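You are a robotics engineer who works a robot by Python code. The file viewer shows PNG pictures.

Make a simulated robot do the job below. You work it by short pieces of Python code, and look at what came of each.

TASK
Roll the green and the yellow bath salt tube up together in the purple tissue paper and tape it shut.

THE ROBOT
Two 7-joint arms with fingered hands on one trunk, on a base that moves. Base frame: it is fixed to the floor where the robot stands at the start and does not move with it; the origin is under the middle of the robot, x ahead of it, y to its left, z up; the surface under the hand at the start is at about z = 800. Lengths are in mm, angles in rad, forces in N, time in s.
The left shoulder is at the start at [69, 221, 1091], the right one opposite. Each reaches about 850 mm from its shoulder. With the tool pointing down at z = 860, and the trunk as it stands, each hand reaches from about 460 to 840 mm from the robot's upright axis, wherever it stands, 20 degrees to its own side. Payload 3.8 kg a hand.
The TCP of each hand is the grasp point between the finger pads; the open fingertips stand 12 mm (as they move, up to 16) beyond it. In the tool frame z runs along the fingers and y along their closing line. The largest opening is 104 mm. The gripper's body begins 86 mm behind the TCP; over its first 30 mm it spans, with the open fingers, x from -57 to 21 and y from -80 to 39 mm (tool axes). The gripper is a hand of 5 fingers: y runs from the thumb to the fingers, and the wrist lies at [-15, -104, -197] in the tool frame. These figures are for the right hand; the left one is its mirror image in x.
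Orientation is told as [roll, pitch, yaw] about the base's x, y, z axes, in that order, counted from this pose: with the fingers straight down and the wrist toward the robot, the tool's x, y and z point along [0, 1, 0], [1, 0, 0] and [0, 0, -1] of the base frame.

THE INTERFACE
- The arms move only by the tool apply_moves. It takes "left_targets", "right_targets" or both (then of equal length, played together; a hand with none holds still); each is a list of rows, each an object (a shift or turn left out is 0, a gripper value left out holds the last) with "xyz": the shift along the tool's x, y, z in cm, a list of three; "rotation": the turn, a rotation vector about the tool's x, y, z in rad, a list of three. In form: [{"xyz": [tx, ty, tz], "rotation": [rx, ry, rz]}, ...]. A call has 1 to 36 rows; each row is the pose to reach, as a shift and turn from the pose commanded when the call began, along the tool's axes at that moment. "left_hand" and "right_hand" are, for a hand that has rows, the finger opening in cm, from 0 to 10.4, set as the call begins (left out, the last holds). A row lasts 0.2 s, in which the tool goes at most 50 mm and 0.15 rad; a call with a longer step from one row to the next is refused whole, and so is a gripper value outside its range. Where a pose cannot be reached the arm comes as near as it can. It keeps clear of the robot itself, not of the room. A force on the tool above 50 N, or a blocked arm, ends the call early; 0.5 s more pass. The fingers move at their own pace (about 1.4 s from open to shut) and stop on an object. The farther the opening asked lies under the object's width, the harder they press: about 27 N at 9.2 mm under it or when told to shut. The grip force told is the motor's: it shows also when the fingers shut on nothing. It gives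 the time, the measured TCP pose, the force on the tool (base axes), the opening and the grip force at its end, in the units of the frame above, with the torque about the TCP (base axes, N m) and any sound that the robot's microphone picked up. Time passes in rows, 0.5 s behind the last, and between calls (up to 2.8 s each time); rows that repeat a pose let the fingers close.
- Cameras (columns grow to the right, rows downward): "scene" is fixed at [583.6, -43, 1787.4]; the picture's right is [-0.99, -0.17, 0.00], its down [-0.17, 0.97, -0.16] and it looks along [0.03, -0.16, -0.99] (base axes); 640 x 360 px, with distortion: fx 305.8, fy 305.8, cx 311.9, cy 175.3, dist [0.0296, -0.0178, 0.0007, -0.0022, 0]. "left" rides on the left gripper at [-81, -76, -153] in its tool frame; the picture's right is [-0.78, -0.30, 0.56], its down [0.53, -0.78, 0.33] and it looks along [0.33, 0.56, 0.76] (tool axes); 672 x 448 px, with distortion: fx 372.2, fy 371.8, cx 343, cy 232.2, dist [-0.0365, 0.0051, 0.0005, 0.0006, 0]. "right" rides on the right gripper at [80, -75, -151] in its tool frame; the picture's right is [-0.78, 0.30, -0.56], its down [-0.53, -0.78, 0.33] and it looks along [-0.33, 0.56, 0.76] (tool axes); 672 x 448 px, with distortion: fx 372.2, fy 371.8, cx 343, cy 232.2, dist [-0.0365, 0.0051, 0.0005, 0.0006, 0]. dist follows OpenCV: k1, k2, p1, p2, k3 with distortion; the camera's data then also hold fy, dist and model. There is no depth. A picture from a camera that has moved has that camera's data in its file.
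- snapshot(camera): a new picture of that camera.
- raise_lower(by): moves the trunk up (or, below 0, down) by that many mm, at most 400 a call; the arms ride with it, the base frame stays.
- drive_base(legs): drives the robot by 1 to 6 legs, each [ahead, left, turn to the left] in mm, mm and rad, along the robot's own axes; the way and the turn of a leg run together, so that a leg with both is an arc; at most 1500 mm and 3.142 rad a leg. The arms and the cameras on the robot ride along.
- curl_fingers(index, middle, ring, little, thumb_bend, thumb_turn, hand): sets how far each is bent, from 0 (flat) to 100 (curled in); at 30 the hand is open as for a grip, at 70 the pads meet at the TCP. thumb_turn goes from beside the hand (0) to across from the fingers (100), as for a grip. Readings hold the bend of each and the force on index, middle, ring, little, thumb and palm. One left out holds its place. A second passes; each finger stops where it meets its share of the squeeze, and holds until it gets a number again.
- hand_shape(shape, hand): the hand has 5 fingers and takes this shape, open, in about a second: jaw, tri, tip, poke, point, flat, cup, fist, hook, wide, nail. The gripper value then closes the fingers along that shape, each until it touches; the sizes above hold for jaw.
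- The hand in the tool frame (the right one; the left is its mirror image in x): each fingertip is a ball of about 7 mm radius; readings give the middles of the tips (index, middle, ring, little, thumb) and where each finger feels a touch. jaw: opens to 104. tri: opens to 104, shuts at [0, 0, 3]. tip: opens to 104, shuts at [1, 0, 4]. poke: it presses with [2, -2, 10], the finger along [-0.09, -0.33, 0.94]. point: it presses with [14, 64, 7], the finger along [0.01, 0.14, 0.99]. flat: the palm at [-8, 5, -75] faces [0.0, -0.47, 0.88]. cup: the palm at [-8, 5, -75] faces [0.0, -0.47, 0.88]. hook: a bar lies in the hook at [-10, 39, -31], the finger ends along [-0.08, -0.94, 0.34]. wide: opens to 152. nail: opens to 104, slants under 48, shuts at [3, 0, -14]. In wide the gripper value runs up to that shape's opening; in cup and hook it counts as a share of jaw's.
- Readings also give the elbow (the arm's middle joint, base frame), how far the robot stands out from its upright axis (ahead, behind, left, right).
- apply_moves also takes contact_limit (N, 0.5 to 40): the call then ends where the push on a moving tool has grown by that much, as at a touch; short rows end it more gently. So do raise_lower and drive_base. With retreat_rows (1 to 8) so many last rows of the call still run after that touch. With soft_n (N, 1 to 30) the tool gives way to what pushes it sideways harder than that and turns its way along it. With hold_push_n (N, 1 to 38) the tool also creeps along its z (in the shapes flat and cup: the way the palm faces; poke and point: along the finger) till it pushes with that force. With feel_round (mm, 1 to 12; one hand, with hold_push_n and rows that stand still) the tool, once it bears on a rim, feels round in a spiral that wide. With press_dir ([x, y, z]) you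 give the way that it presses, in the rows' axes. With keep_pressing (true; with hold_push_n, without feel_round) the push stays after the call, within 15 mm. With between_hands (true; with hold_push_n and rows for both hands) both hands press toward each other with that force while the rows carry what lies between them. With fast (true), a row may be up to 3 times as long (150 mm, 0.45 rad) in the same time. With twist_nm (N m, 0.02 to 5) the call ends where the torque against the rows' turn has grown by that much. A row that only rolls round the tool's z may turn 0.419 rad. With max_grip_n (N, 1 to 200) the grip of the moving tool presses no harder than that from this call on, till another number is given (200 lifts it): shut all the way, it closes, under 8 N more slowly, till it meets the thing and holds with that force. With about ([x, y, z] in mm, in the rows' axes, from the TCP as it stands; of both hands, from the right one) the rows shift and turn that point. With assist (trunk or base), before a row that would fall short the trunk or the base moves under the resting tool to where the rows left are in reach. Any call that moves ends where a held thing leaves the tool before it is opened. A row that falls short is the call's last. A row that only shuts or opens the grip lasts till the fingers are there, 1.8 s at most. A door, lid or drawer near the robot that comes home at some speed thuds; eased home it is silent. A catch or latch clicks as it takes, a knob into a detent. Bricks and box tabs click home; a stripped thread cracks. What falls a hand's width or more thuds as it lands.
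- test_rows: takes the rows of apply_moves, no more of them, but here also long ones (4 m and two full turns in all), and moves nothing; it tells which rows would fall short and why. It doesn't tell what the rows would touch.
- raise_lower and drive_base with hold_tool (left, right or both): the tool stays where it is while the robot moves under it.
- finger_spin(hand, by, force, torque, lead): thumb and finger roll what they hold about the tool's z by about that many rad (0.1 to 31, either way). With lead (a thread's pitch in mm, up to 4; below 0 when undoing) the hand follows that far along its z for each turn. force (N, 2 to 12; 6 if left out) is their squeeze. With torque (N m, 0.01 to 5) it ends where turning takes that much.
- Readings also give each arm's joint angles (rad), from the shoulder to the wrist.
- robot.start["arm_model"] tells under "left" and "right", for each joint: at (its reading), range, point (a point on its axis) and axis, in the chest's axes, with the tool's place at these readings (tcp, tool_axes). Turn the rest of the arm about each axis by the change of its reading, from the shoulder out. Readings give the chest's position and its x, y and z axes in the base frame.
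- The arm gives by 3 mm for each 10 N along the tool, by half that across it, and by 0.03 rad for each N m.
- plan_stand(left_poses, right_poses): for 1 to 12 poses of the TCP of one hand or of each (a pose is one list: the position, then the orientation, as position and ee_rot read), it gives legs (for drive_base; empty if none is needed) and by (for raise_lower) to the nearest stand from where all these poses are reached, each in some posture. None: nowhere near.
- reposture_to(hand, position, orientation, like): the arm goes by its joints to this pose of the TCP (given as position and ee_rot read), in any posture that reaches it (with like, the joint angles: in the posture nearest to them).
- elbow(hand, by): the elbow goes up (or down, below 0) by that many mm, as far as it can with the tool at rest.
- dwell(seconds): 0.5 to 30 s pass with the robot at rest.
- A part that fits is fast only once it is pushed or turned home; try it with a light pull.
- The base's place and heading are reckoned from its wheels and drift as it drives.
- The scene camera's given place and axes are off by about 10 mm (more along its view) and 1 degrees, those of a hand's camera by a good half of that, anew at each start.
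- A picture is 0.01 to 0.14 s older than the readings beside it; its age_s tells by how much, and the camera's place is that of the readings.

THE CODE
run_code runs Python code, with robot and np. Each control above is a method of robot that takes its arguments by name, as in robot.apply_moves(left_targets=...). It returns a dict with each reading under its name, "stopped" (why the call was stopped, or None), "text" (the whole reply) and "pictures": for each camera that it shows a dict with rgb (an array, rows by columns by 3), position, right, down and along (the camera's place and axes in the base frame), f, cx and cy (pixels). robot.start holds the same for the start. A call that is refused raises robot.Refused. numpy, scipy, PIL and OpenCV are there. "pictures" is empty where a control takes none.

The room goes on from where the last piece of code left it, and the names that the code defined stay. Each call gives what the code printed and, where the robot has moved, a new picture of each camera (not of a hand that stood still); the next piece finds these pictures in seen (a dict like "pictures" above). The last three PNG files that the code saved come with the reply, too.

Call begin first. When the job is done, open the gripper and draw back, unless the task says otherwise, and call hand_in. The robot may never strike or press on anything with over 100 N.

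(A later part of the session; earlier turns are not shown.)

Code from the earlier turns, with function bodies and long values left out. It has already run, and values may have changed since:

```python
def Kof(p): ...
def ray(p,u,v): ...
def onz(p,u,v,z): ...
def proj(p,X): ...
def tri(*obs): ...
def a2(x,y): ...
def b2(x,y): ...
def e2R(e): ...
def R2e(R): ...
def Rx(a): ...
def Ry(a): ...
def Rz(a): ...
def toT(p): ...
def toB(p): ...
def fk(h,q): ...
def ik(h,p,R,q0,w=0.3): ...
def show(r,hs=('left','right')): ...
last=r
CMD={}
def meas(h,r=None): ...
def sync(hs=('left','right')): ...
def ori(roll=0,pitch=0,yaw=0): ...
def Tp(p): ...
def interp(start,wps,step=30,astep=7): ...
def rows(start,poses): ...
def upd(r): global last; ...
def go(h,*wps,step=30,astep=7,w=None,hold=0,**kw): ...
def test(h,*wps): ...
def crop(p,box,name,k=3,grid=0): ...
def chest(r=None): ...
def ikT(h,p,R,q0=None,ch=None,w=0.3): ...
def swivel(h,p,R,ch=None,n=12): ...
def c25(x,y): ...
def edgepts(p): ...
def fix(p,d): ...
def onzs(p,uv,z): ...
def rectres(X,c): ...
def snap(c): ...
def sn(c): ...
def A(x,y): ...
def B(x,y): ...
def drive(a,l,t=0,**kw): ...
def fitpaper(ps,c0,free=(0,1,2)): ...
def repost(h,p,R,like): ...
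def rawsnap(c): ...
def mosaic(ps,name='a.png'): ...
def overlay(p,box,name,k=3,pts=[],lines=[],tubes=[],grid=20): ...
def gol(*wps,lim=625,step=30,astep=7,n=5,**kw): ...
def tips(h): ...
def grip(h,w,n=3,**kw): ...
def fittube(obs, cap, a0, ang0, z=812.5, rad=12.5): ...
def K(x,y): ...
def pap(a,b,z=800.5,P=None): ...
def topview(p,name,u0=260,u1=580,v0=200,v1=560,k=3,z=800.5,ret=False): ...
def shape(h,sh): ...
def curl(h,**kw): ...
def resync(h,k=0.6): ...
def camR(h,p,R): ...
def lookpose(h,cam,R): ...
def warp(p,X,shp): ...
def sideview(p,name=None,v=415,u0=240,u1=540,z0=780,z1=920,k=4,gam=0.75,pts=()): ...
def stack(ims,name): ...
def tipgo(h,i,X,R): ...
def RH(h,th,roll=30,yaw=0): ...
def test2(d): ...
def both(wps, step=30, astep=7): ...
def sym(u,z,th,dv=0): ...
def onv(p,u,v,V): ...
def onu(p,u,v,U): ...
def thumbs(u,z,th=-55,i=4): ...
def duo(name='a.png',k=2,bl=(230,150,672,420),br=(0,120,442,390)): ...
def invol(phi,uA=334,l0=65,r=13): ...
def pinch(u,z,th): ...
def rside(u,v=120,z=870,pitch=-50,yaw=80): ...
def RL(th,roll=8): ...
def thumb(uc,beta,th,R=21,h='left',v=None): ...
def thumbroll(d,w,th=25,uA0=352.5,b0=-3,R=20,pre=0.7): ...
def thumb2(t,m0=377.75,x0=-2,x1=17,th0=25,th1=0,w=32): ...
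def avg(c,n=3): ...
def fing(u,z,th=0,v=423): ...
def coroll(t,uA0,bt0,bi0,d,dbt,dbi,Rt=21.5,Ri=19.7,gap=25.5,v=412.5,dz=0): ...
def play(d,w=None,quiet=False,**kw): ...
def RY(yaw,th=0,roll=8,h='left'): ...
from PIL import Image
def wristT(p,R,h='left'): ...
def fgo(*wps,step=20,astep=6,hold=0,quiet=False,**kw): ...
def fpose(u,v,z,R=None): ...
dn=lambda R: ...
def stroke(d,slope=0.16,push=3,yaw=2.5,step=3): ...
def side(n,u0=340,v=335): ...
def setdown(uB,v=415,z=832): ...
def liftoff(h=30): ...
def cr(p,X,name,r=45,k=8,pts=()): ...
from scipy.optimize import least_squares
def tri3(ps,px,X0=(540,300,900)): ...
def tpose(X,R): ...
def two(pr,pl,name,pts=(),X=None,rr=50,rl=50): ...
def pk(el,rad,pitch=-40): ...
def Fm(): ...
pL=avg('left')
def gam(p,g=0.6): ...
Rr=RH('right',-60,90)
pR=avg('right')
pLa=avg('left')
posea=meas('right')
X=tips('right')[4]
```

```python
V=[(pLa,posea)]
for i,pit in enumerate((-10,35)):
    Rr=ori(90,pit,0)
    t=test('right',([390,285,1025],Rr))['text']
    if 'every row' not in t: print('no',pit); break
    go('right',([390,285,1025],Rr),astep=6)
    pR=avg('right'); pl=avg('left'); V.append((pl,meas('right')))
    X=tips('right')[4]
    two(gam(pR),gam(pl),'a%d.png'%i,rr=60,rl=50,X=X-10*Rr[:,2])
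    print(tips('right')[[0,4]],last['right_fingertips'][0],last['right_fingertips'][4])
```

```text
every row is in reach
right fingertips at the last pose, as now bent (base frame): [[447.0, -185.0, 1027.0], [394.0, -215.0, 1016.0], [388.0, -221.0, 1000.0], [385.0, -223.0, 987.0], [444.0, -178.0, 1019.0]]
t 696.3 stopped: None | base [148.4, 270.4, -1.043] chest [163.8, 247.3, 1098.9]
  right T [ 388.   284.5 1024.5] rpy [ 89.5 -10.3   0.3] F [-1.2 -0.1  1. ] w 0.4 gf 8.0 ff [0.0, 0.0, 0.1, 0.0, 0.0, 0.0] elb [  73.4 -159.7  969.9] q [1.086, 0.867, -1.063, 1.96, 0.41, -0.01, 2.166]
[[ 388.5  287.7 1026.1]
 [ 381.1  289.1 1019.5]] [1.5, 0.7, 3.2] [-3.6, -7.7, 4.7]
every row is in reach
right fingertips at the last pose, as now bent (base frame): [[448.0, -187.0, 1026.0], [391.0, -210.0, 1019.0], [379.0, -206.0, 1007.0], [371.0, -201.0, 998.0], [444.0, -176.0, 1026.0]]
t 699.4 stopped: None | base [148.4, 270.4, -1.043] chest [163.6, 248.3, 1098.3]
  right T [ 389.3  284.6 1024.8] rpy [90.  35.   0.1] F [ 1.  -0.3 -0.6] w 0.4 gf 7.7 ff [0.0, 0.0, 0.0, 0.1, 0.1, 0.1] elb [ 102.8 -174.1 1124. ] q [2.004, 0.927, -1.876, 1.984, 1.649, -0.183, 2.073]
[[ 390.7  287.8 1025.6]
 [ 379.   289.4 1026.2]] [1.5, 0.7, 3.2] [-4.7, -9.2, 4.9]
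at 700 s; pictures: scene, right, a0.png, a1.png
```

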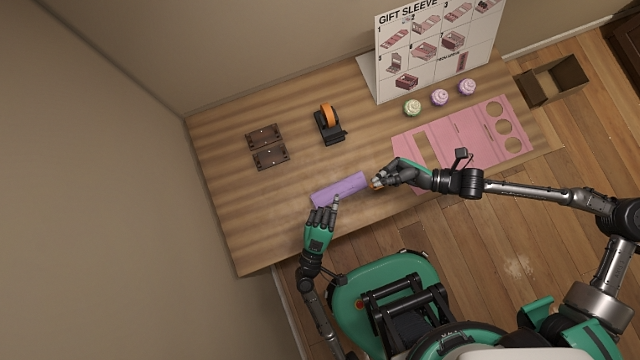

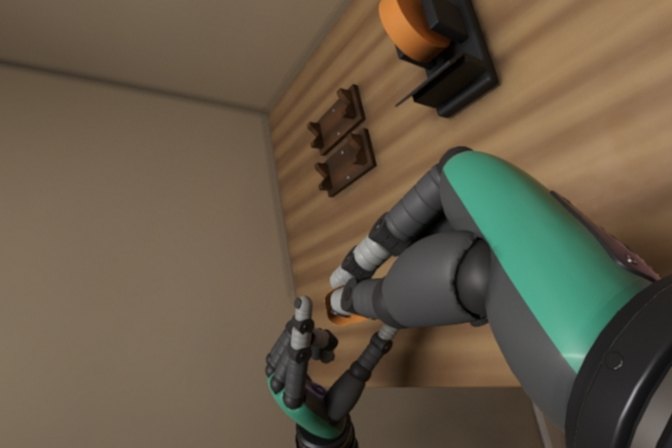

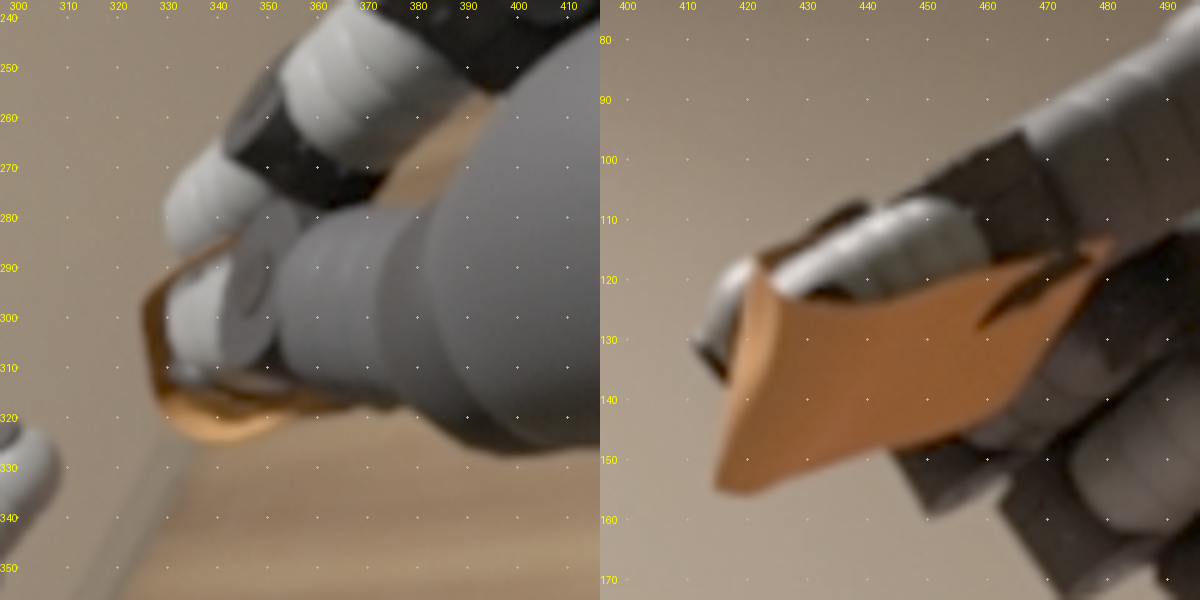

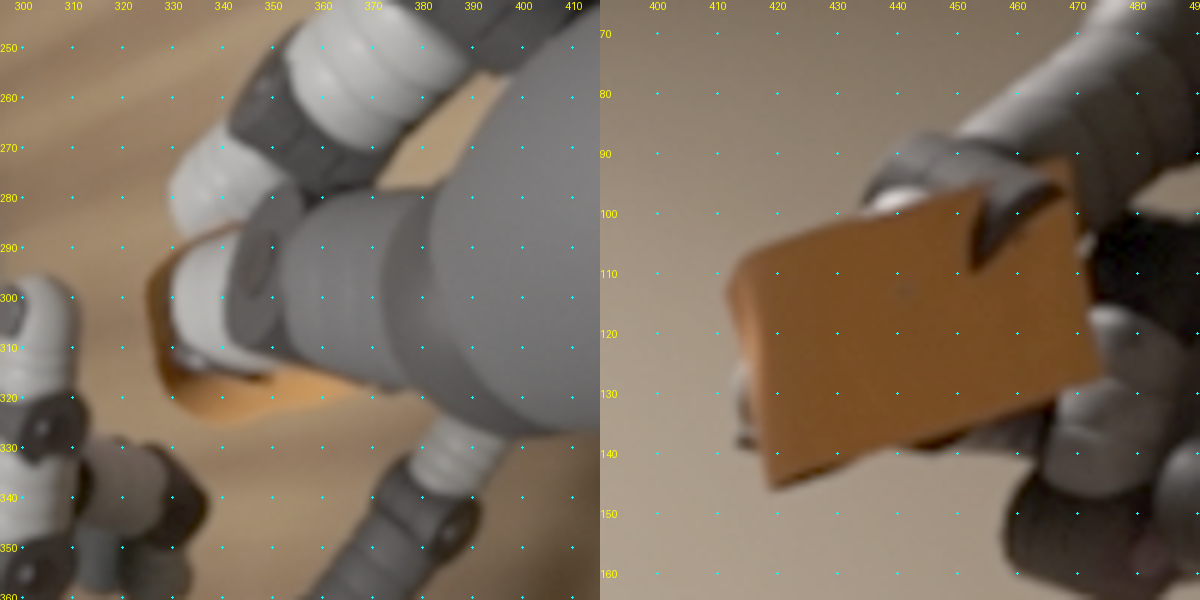

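```python
def triT(views,px,X0=(0,0,0)):
    f=lambda X:np.concatenate([np.array(proj(p,P[0]+P[1]@X)).ravel()[:2]-np.array(q) for (p,P),q in zip(views,px)])
    s=least_squares(f,np.array(X0,float)); return s.x,s.fun
TP={}
for k,px in {'E1':[(481,113),(468,90)],'E2':[(462,142.5),(474.5,127.5)],'B2':[(414.5,155),(418.5,146)],'B1':[(425,122),(415,107.5)],'M2':[(443,148),(440,138.5)]}.items():
    X,res=triT(V[1:],px); TP[k]=X; print(k,X,res)
print(np.linalg.norm(TP['E1']-TP['E2']),np.linalg.norm(TP['B2']-TP['E2']))
print(last['right_fingertips'])
e=(TP['E1']+TP['E2']-TP['B1']-TP['B2']); e/=np.linalg.norm(e); w_=TP['E1']-TP['E2']; w_-=e*(w_@e); w_/=np.linalg.norm(w_); nrm=np.cross(e,w_); print(np.round(e,2),np.round(w_,2),np.round(nrm,2))
Image.fromarray(gam(V[2][0])['rgb']).crop((340,0,672,260)).resize((1162,910),Image.BICUBIC).save('a0.png')
Image.fromarray(gam(V[1][0])['rgb']).crop((340,0,672,260)).resize((1162,910),Image.BICUBIC).save('a1.png')
```

```text
E1 [ -8.6 -21.7 -22.3] [ 1.   0.  -0.8  0.5]
E2 [-17.1   1.1 -19.9] [ 3.5 -0.1 -2.8  1.8]
B2 [-12.5   1.9  19.9] [ 0.4 -0.  -0.3  0.2]
B1 [ -1.  -18.   14.6] [ 2.2 -0.2 -1.9  1.2]
M2 [-14.5   0.4   1.8] [-3.7  0.2  3.  -1.9]
24.430864783786998 40.0541942485853
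[[1.5, 0.7, 3.2], [-8.6, -2.3, -58.4], [-25.3, -3.9, -65.5], [-37.4, -5.9, -70.5], [-4.7, -9.2, 4.9]]
[-0.2 -0.1 -1. ] [ 0.4 -0.9 -0. ] [-0.9 -0.4  0.2]
at 700 s; pictures: a0.png, a1.png
```

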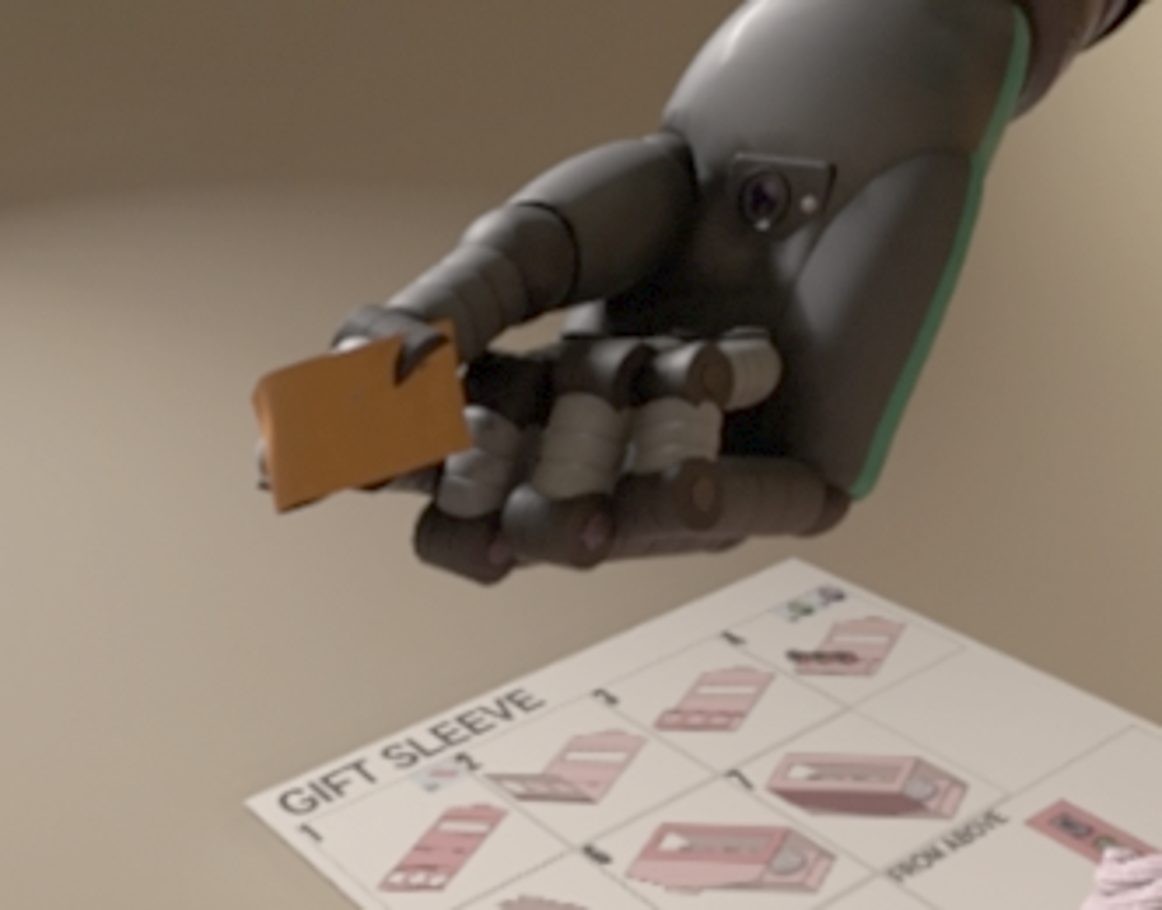

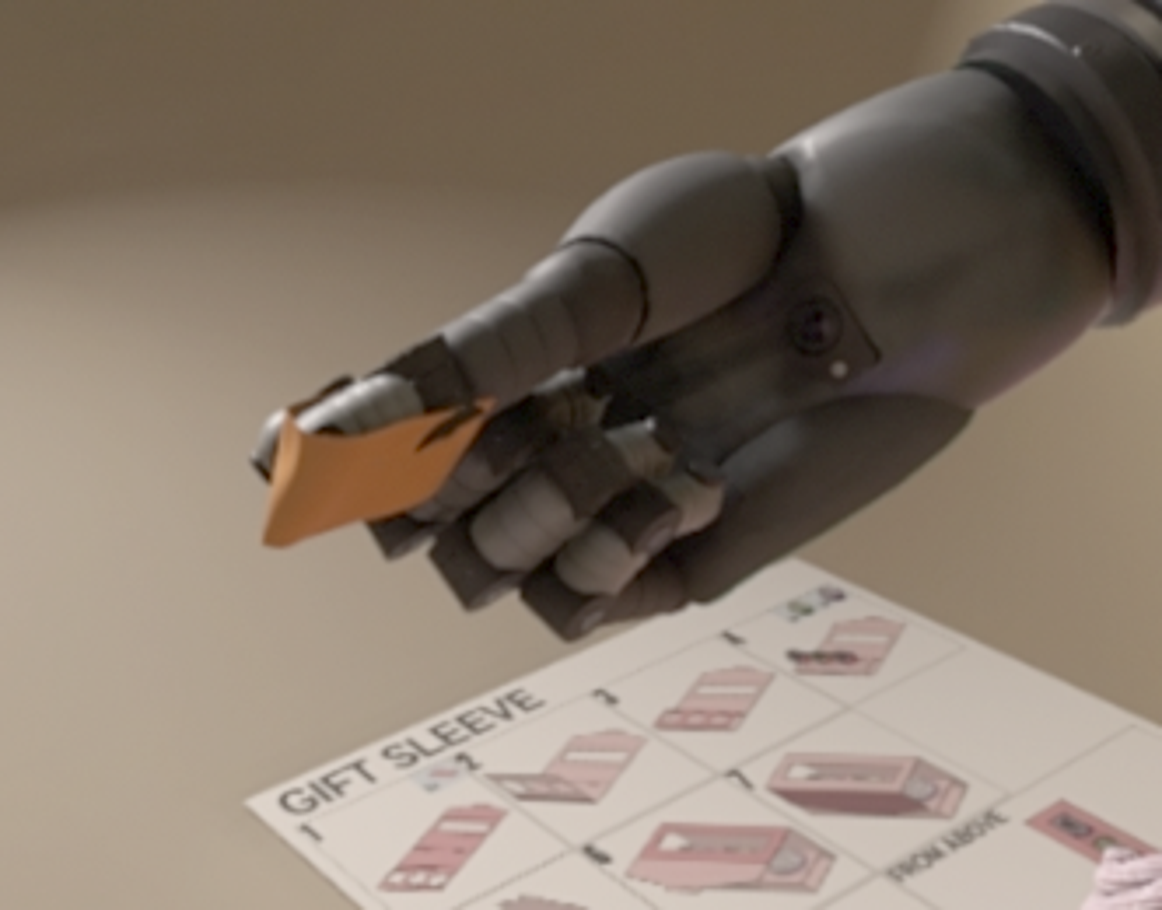

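```python
for i,pit in enumerate((70,100)):
    Rr=ori(90,pit,0)
    t=test('right',([390,285,1015],Rr))['text']
    if 'every row' not in t: print('no',pit); break
    go('right',([390,285,1015],Rr),astep=6)
    pl=avg('left'); V.append((pl,meas('right')))
    P=meas('right')
    cr(gam(pl),P[0]+P[1]@np.array([-10,0,-5.]),'a%d.png'%i,r=55,k=8,pts=[P[0]+P[1]@TP[k] for k in ('E1','E2','B1','B2')])
    print(last['right_fingertips'][0],last['right_fingertips'][4])
```

```text
every row is in reach
right fingertips at the last pose, as now bent (base frame): [[448.0, -187.0, 1015.0], [390.0, -208.0, 1015.0], [375.0, -199.0, 1010.0], [366.0, -191.0, 1008.0], [445.0, -178.0, 1022.0]]
t 703.6 stopped: None | base [148.4, 270.4, -1.043] chest [164.0, 248.6, 1100.8]
  right T [ 389.4  285.3 1015.6] rpy [89.9 69.6  0.2] F [-0.  -0.4 -0.5] w 0.4 gf 7.8 ff [0.0, 0.0, 0.0, 0.0, 0.0, 0.1] elb [ 117.  -157.  1120.4] q [1.918, 0.848, -1.698, 1.792, 2.196, -0.668, 2.035]
[1.5, 0.7, 3.2] [-4.7, -9.2, 4.9]
every row is in reach
right fingertips at the last pose, as now bent (base frame): [[448.0, -187.0, 1014.0], [391.0, -209.0, 1019.0], [376.0, -200.0, 1023.0], [366.0, -192.0, 1027.0], [448.0, -182.0, 1024.0]]
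t 705.8 stopped: None | base [148.4, 270.4, -1.043] chest [163.2, 248.6, 1100.1]
  right T [ 389.5  285.5 1016.1] rpy [ -88.6   80.2 -178.4] F [-0.2  0.6  0. ] w 0.4 gf 7.9 ff [0.0, 0.1, 0.1, 0.1, 0.0, 0.0] elb [ 139.7 -126.9 1123.5] q [1.918, 0.719, -1.674, 1.538, 2.491, -1.042, 2.222]
[1.5, 0.7, 3.2] [-4.7, -9.2, 4.9]
at 706 s; pictures: scene, right, a0.png, a1.png
```

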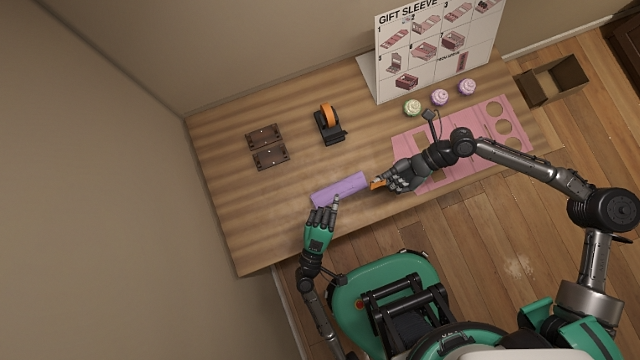

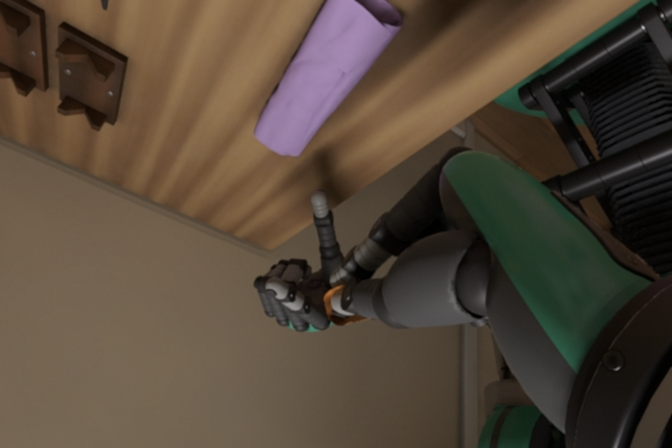

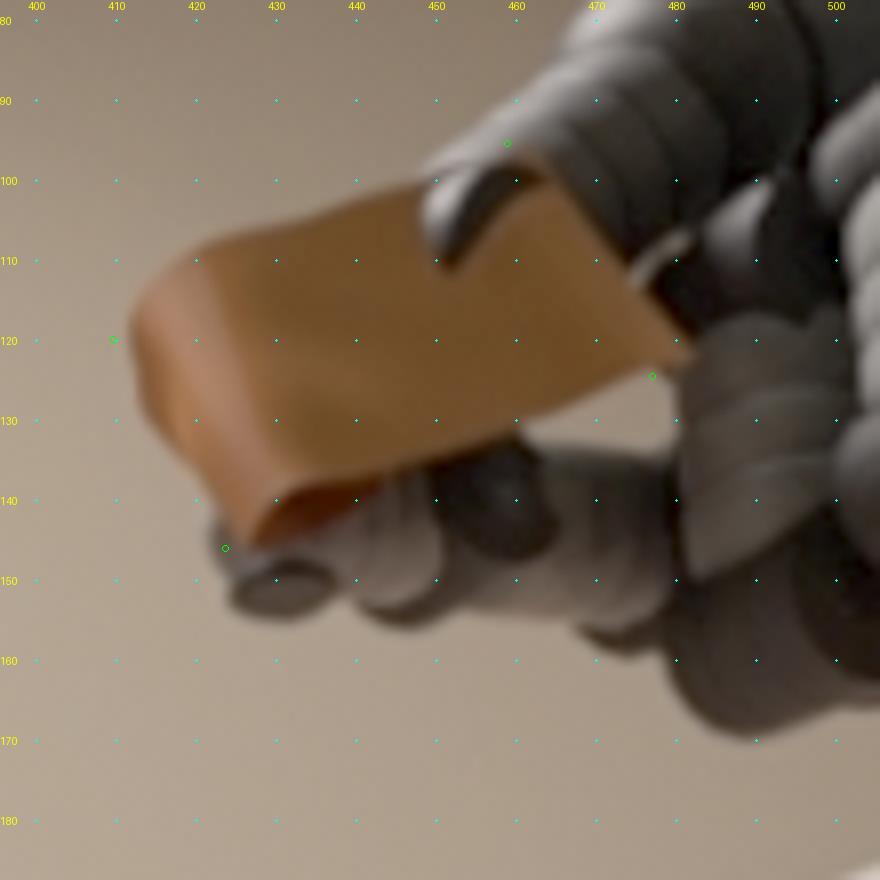

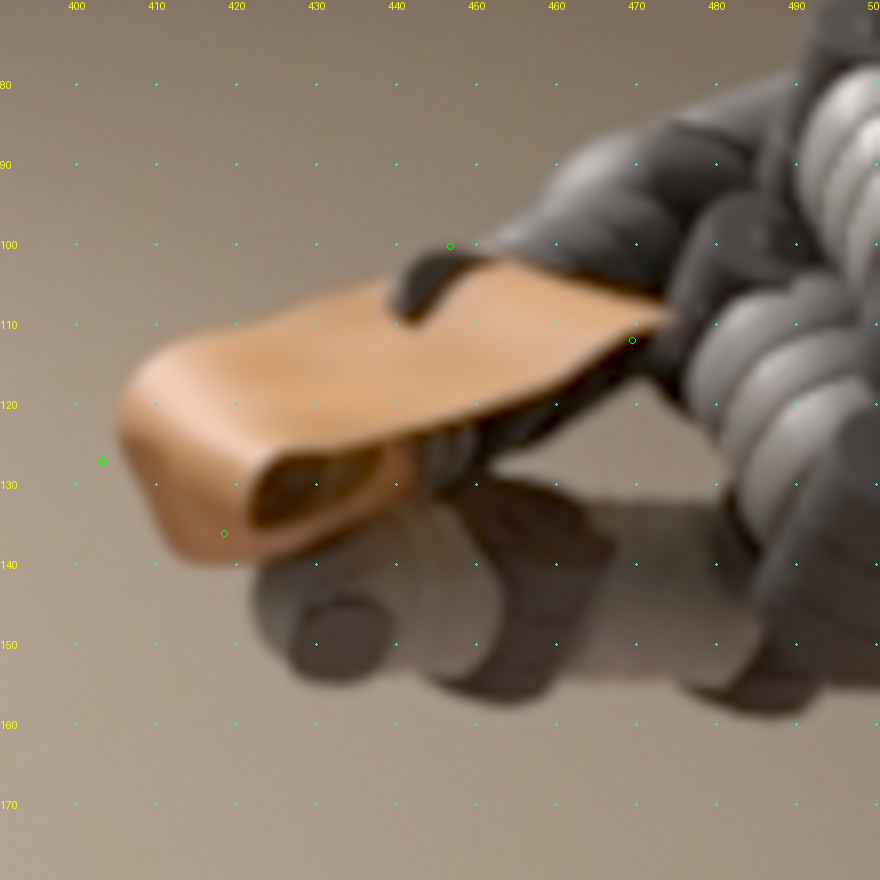

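```python
am=robot.start['arm_model']['right']
print([j['range'] for j in am['joints']] if 'joints' in am else am.keys())
from scipy.spatial.transform import Rotation as Rot
def Rzd(a): return Rot.from_euler('z',a,degrees=True).as_matrix()
def Rxd(a): return Rot.from_euler('x',a,degrees=True).as_matrix()
def Ryd(a): return Rot.from_euler('y',a,degrees=True).as_matrix()
import io,contextlib
def qt(h,*w):
    with contextlib.redirect_stdout(io.StringIO()):
        return test(h,*w)['text'].split('\n')[0][:230]
for pit in (120,140,160):
  for yaw in (0,-25,-50):
    print(pit,yaw,qt('right',([390,285,1015],Rzd(yaw/2)@ori(90,(100+pit)/2,0)),([390,285,1015],Rzd(yaw)@ori(90,pit,0))))
```

```text
dict_keys(['at', 'range', 'point', 'axis', 'slides', 'tcp', 'tool_axes'])
120 0 every row is in reach
120 -25 every row is in reach
120 -50 every row is in reach
140 0 every row is in reach
140 -25 every row is in reach
140 -50 every row is in reach
160 0 every row is in reach
160 -25 every row is in reach
160 -50 right hand would fall short: row 6 (row 6: joint 5, 7 at its end (1 is at the shoulder); short by 1.0 mm and 0.122 rad; another posture of the arm reaches the last pose; with assist the robot looks for a place from which the rows
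at 709 s; pictures: scene
```

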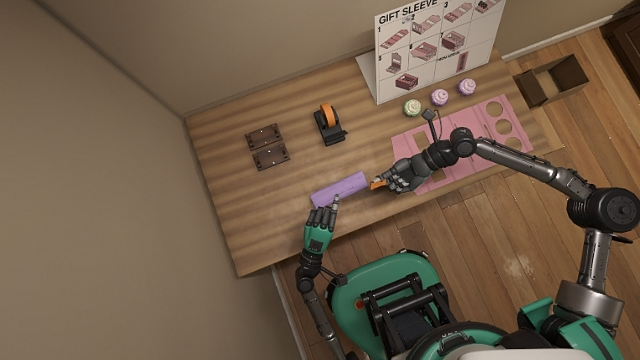

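```python
RR=ori(90,150,0); PR=np.array([400,285,1005.])
go('right',([395,285,1010],ori(90,125,0)),(PR,RR),astep=6)
grip('left',34)
RLp=ori(0,-55,-20)
def lth(X,R=None):
    R=RLp if R is None else R
    return (np.array(X)-R@np.array(last['left_fingertips'][4]),R)
E2w=PR+RR@TP['E2']; print(E2w, PR+RR@TP['E1'])
fw=np.array([np.cos(np.radians(-20)),np.sin(np.radians(-20)),0])
tgt=E2w+[0,4,-8]
print(qt('left',([340,370,990],ori(0,-60,-30)),lth(tgt-50*fw)))
gol(([340,370,990],ori(0,-60,-30)),lth(tgt-50*fw))
pl=avg('left'); P=meas('right'); V.append((pl,P)); pr=avg('right')
print(tips('left')[[0,4]],tips('right')[[0,4]],last['right_fingertips'])
def view(name,rl=75,rr=75):
    pl=avg('left',2); pr=avg('right',2); P=meas('right')
    two(gam(pr),gam(pl),name,rr=rr,rl=rl,X=P[0]+P[1]@np.array([-12,0,-12.]),pts=[P[0]+P[1]@TP[k] for k in ('E1','E2')]+list(tips('left')[[0,4]]))
    return pl,pr
view('a0.png');
```

```text
t 713.2 stopped: None | base [148.4, 270.4, -1.043] chest [163.1, 248.7, 1100.4]
  right T [ 398.9  285.7 1005.9] rpy [ -89.8   30.4 -179.8] F [ 0.  -0.7  0.4] w 0.4 gf 8.0 ff [0.0, 0.0, 0.0, 0.0, 0.1, 0.1] elb [ 185.3  -50.6 1061.5] q [1.649, 0.422, -1.379, 0.974, 2.658, -1.637, 2.733]
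t 715.2 stopped: None | base [148.4, 270.4, -1.043] chest [163.1, 248.7, 1100.4]
  left T [376.  401.1 942.5] rpy [ -1.8 -72.1 -37.9] F [0.3 0.7 0.2] w 33.5 gf 0.1 ff [0.0, 0.0, 0.0, 0.0, 0.0, 0.0] elb [-96.2 538.  802.3] q [0.068, 0.148, 0.14, 2.096, 1.789, -0.677, -1.328]
[ 390.5  265.1 1019.3] [ 414.5  262.7 1023.3]
every row is in reach
t 717.5 stopped: None | base [148.4, 270.4, -1.043] chest [163.2, 248.5, 1099.7]
  left T [ 356.6  283.8 1032.4] rpy [ -1.1 -54.7 -18.6] F [-0.1 -0.2 -0.7] w 33.5 gf 0.0 ff [0.0, 0.1, 0.0, 0.1, 0.0, 0.0] elb [-37.5 450.9 803.4] q [0.286, -0.086, -0.424, 2.45, -0.12, -0.955, 0.033]
[[ 373.1  278.1 1049.9]
 [ 345.3  287.1 1010.6]] [[ 399.3  288.9 1004. ]
 [ 403.9  290.3 1012.5]] [[1.5, 0.7, 3.2], [-8.6, -2.3, -58.4], [-25.3, -3.9, -65.5], [-37.4, -5.9, -70.5], [-3.6, -7.6, 4.6]]
at 718 s; pictures: scene, right, left, a0.png
```

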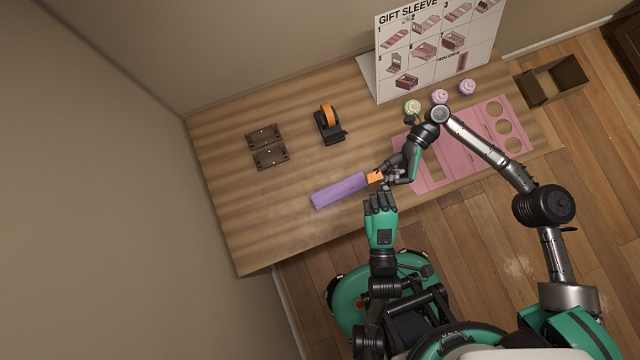

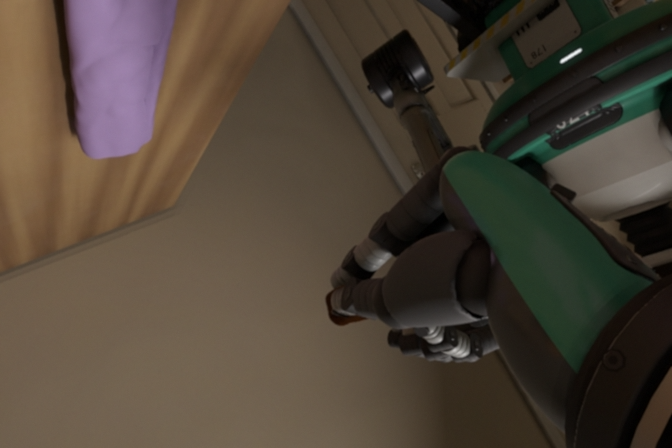

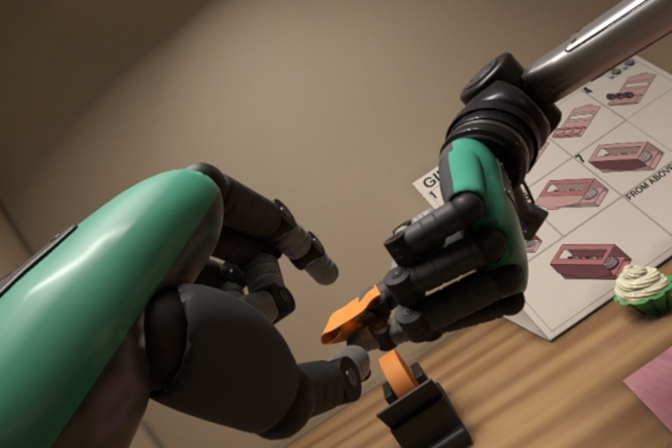

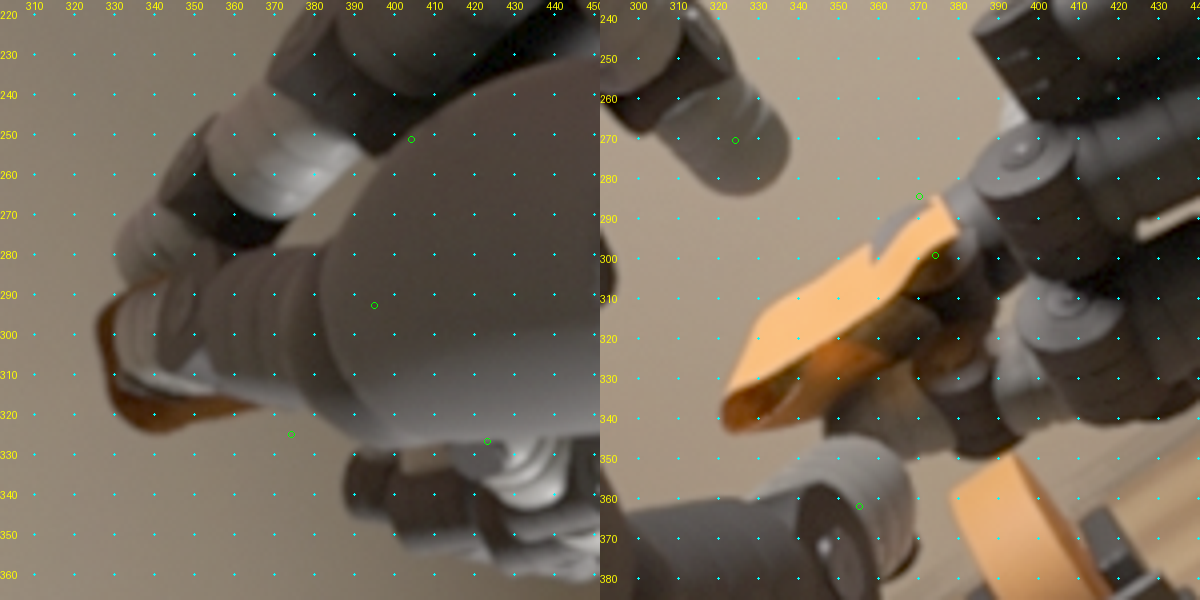

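```python
print(len(V))
for k,px in {'E2':[(474.5,127.5),(483,122),(475,109),(380,294)],'E1':[(468,90),(461.5,96),(453,102),(375,284)]}.items():
    X,res=triT(V[2:6],px); print(k,X,res); TP[k]=X
P=meas('right'); pl=V[5][0]
E2w=P[0]+P[1]@TP['E2']; print('E2w',E2w,'E1w',P[0]+P[1]@TP['E1'])
# make it agree with the present picture
f=lambda d:np.array(proj(pl,E2w+[0,d[0],d[1]])).ravel()[:2]-[380,294]
d=least_squares(f,[0,0]).x; print(d); E2w=E2w+[0,d[0],d[1]]
tgt=E2w+[0,7.5,-10.5]; print(tgt)
go('left',lth(tgt-22*fw),step=7)
print(tips('left')[[0,4]])
view('a0.png');
```

```text
6
E2 [-17.6   0.9 -24. ] [ 2.4 -0.1 -0.8  0.3 -0.6  0.7 -0.1  0.5]
E1 [ -7.3 -20.7 -25.5] [ 1.3  0.6  0.4  0.5 -2.4 -0.3  1.   0.2]
E2w [ 389.6  261.7 1020.3] E1w [ 413.4  260.3 1022.3]
[-0.2  0.2]
[ 389.6  269.  1010. ]
t 718.7 stopped: None | base [148.4, 270.4, -1.043] chest [163.2, 248.4, 1099.8]
  left T [ 383.1  273.9 1030.7] rpy [ -1.1 -54.7 -18.7] F [-1.2  0.3  0. ] w 33.5 gf 0.0 ff [0.0, 0.0, 0.0, 0.1, 0.1, 0.0] elb [ -1.  475.4 810.7] q [0.401, 0.007, -0.445, 2.351, -0.133, -0.935, 0.176]
[[ 399.6  268.2 1048.2]
 [ 371.8  277.3 1008.9]]
at 719 s; pictures: scene, left, a0.png
```

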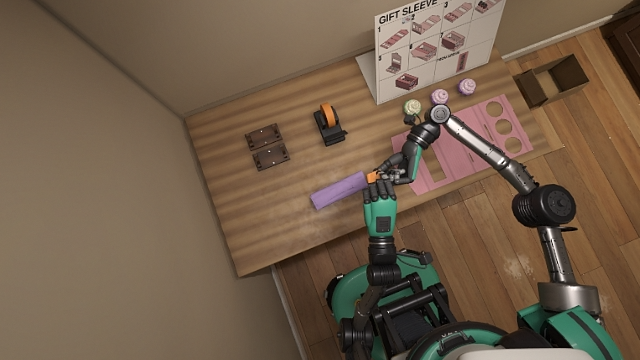

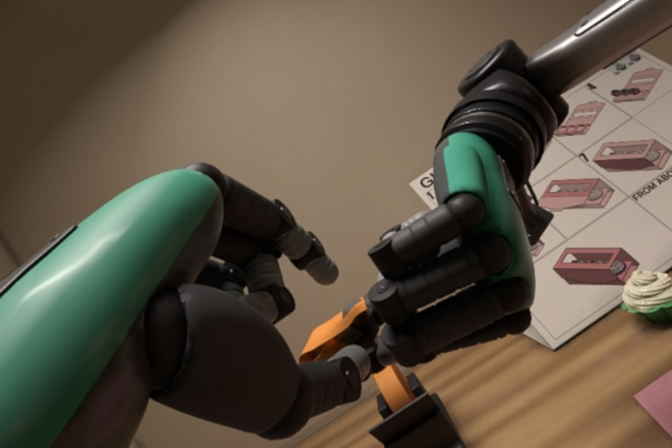

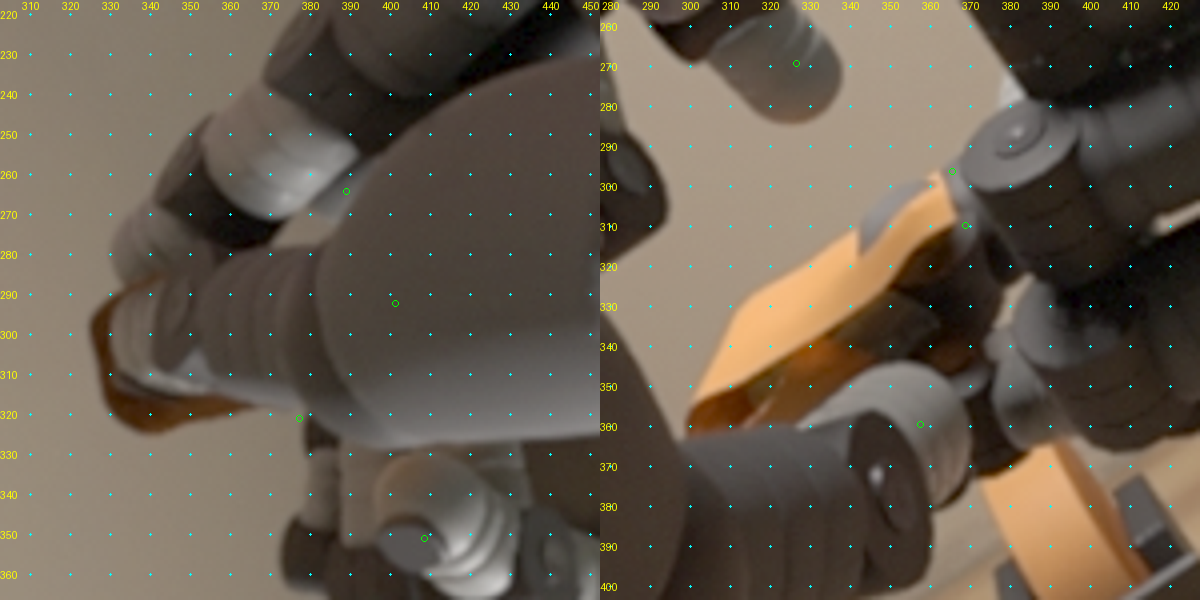

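```python
pl=avg('left')
for px in [(367,308),(358,313),(351,323),(340,331),(325,341)]:
    print('edge',px,np.round(onu(pl,px,390.5),1) if True else '')
for px in [(365,347),(372,346)]:
    print('idx top',px,np.round(onu(pl,px,388),1))
print('thumb centre px',proj(pl,tips('left')[4]),np.round(onu(pl,(354,360),372),1), tips('left')[4])
```

```text
Traceback (most recent call last):
  File "code145", line 3, in <module>
    print('edge',px,np.round(onu(pl,px,390.5),1) if True else '')
                             ~~~^^^^^^^^^^^^^
TypeError: onu() missing 1 required positional argument: 'U'
at 719 s; pictures: none, as the robot has not moved
```

```python
def atu(p,px,U):
    f=lambda d:np.array(proj(p,np.array([U,d[0],d[1]]))).ravel()[:2]-px
    return np.round(least_squares(f,[280,1010]).x,1)
for px in [(367,308),(358,313),(351,323),(340,331),(325,341)]:
    print('edge',px,atu(pl,px,390.5))
for px in [(365,347),(372,346)]:
    print('idx top',px,atu(pl,px,388))
print('thumb',atu(pl,(354,360),372), tips('left')[4],'top',atu(pl,(346,346),372))
print('ring knuckle',atu(pl,(367,295),360),atu(pl,(378,320),360),'mid',atu(pl,(381,335),366))
```

```text
edge (367, 308) [ 261.9 1021.6]
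edge (358, 313) [ 266.9 1022.1]
edge (351, 323) [ 272.6 1020. ]
edge (340, 331) [ 279.3 1019.8]
edge (325, 341) [ 288.3 1019.9]
idx top (365, 347) [ 273.4 1006.9]
idx top (372, 346) [ 270.3 1005.4]
thumb [ 278.8 1009.6] [ 371.8  277.3 1008.9] top [ 278.1 1016.9]
ring knuckle [ 257.  1032.6] [ 259.2 1021.4] mid [ 262.1 1013.8]
at 719 s; pictures: none, as the robot has not moved
```

```python
def lmove(X,step=2,**kw):
    cur=tips('left')[4]; p,R=CMD['left']
    return go('left',(p+(np.array(X)-cur),R),step=step,quiet=True,**kw)
lmove([381,270.5,1012.5],contact_limit=3); print(tips('left')[4],last['left_contact_force'],last['stopped'])
view('a0.png',rl=50);
lmove([390,267.7,1012.5],contact_limit=3); print(tips('left')[4],last['left_contact_force'],last['stopped'],last['left_finger forces'])
view('a1.png',rl=50);
```

```text
[ 379.   272.4 1012.6] [0.0, 0.2, -0.4] None
[ 391.3  267.4 1013.9] [-0.6, 1.7, 1.4] None [0.0, 0.0, 0.0, 0.1, 0.1, 0.0]
at 722 s; pictures: scene, left, a0.png, a1.png
```

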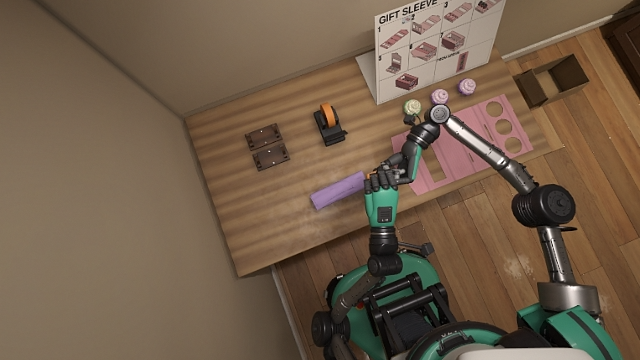

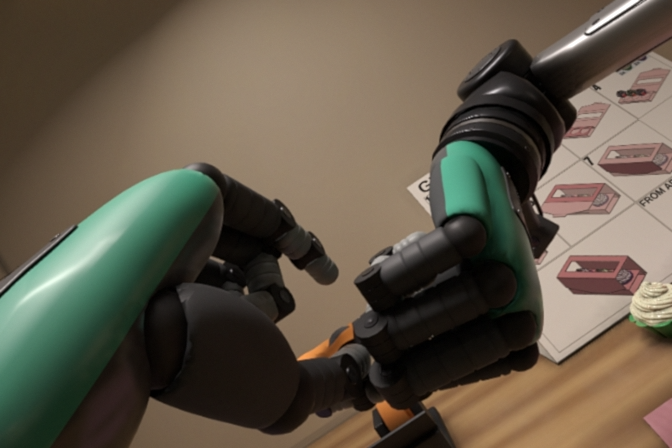

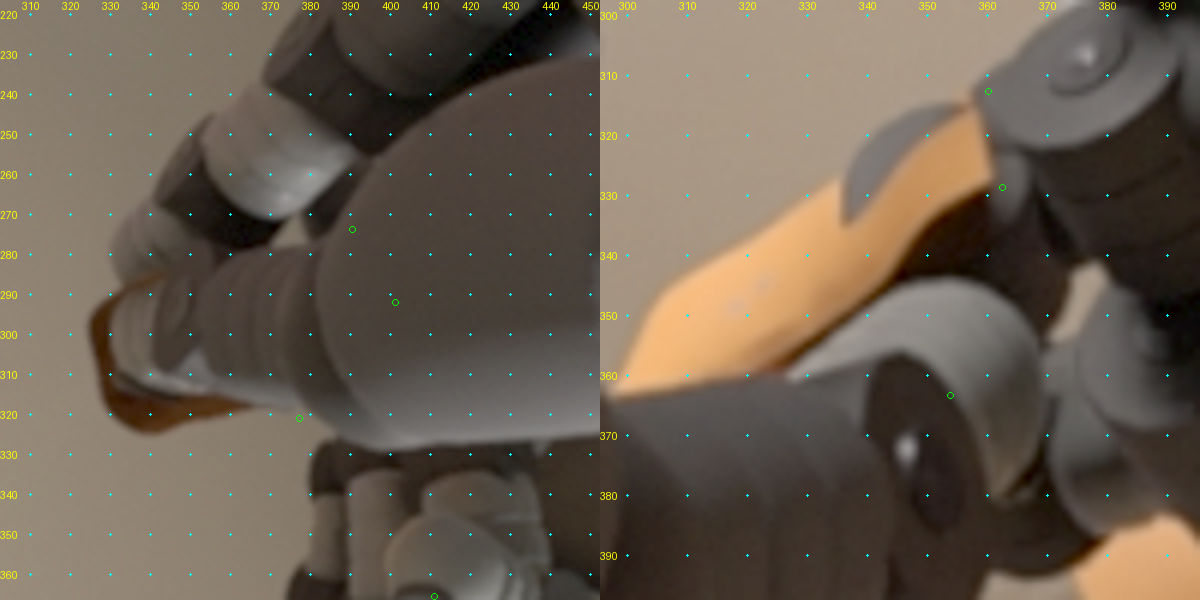

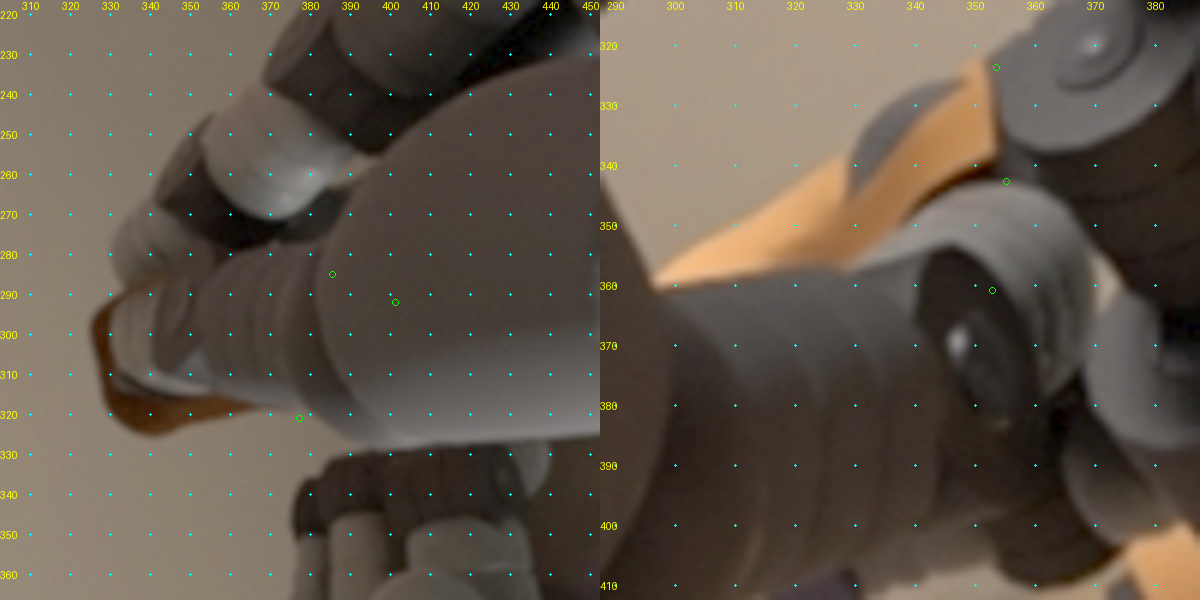

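```python
lmove([396,267,1015.5],contact_limit=4); print(tips('left')[4],last['left_contact_force'],last['stopped'],last['left_finger forces'])
view('a0.png',rl=50);
lmove([400,267,1021],contact_limit=4); print(tips('left')[4],last['left_contact_force'],last['stopped'],last['left_finger forces'])
view('a1.png',rl=50);
lmove([401,268.5,1028],contact_limit=4); print(tips('left')[4],last['left_contact_force'],last['stopped'],last['left_finger forces'])
view('a2.png',rl=50);
```

```text
[ 394.3  266.7 1013.8] [-1.3, 2.5, 1.2] None [0.0, 0.1, 0.1, 0.1, 0.0, 0.0]
[ 399.4  267.7 1017.2] [-2.2, 3.5, -2.3] None [0.0, 0.0, 0.1, 0.1, 0.0, 0.0]
TXT ["stopped in row 5 (left hand): the force on the tool changed by as much as was asked (hand on the other arm); the commanded pose now lies on the row's line, as far along as the tool got"]
[ 400.3  268.  1022.2] [-1.7, 3.7, -4.0] stopped in row 5 (left hand): the force on the tool changed by as much as was asked (hand on the other arm); the commanded pose now lies on the row's line, as far along as the tool got [0.0, 0.1, 0.0, 0.0, 0.0, 0.0]
at 726 s; pictures: scene, right, left, a0.png, a1.png, a2.png
```

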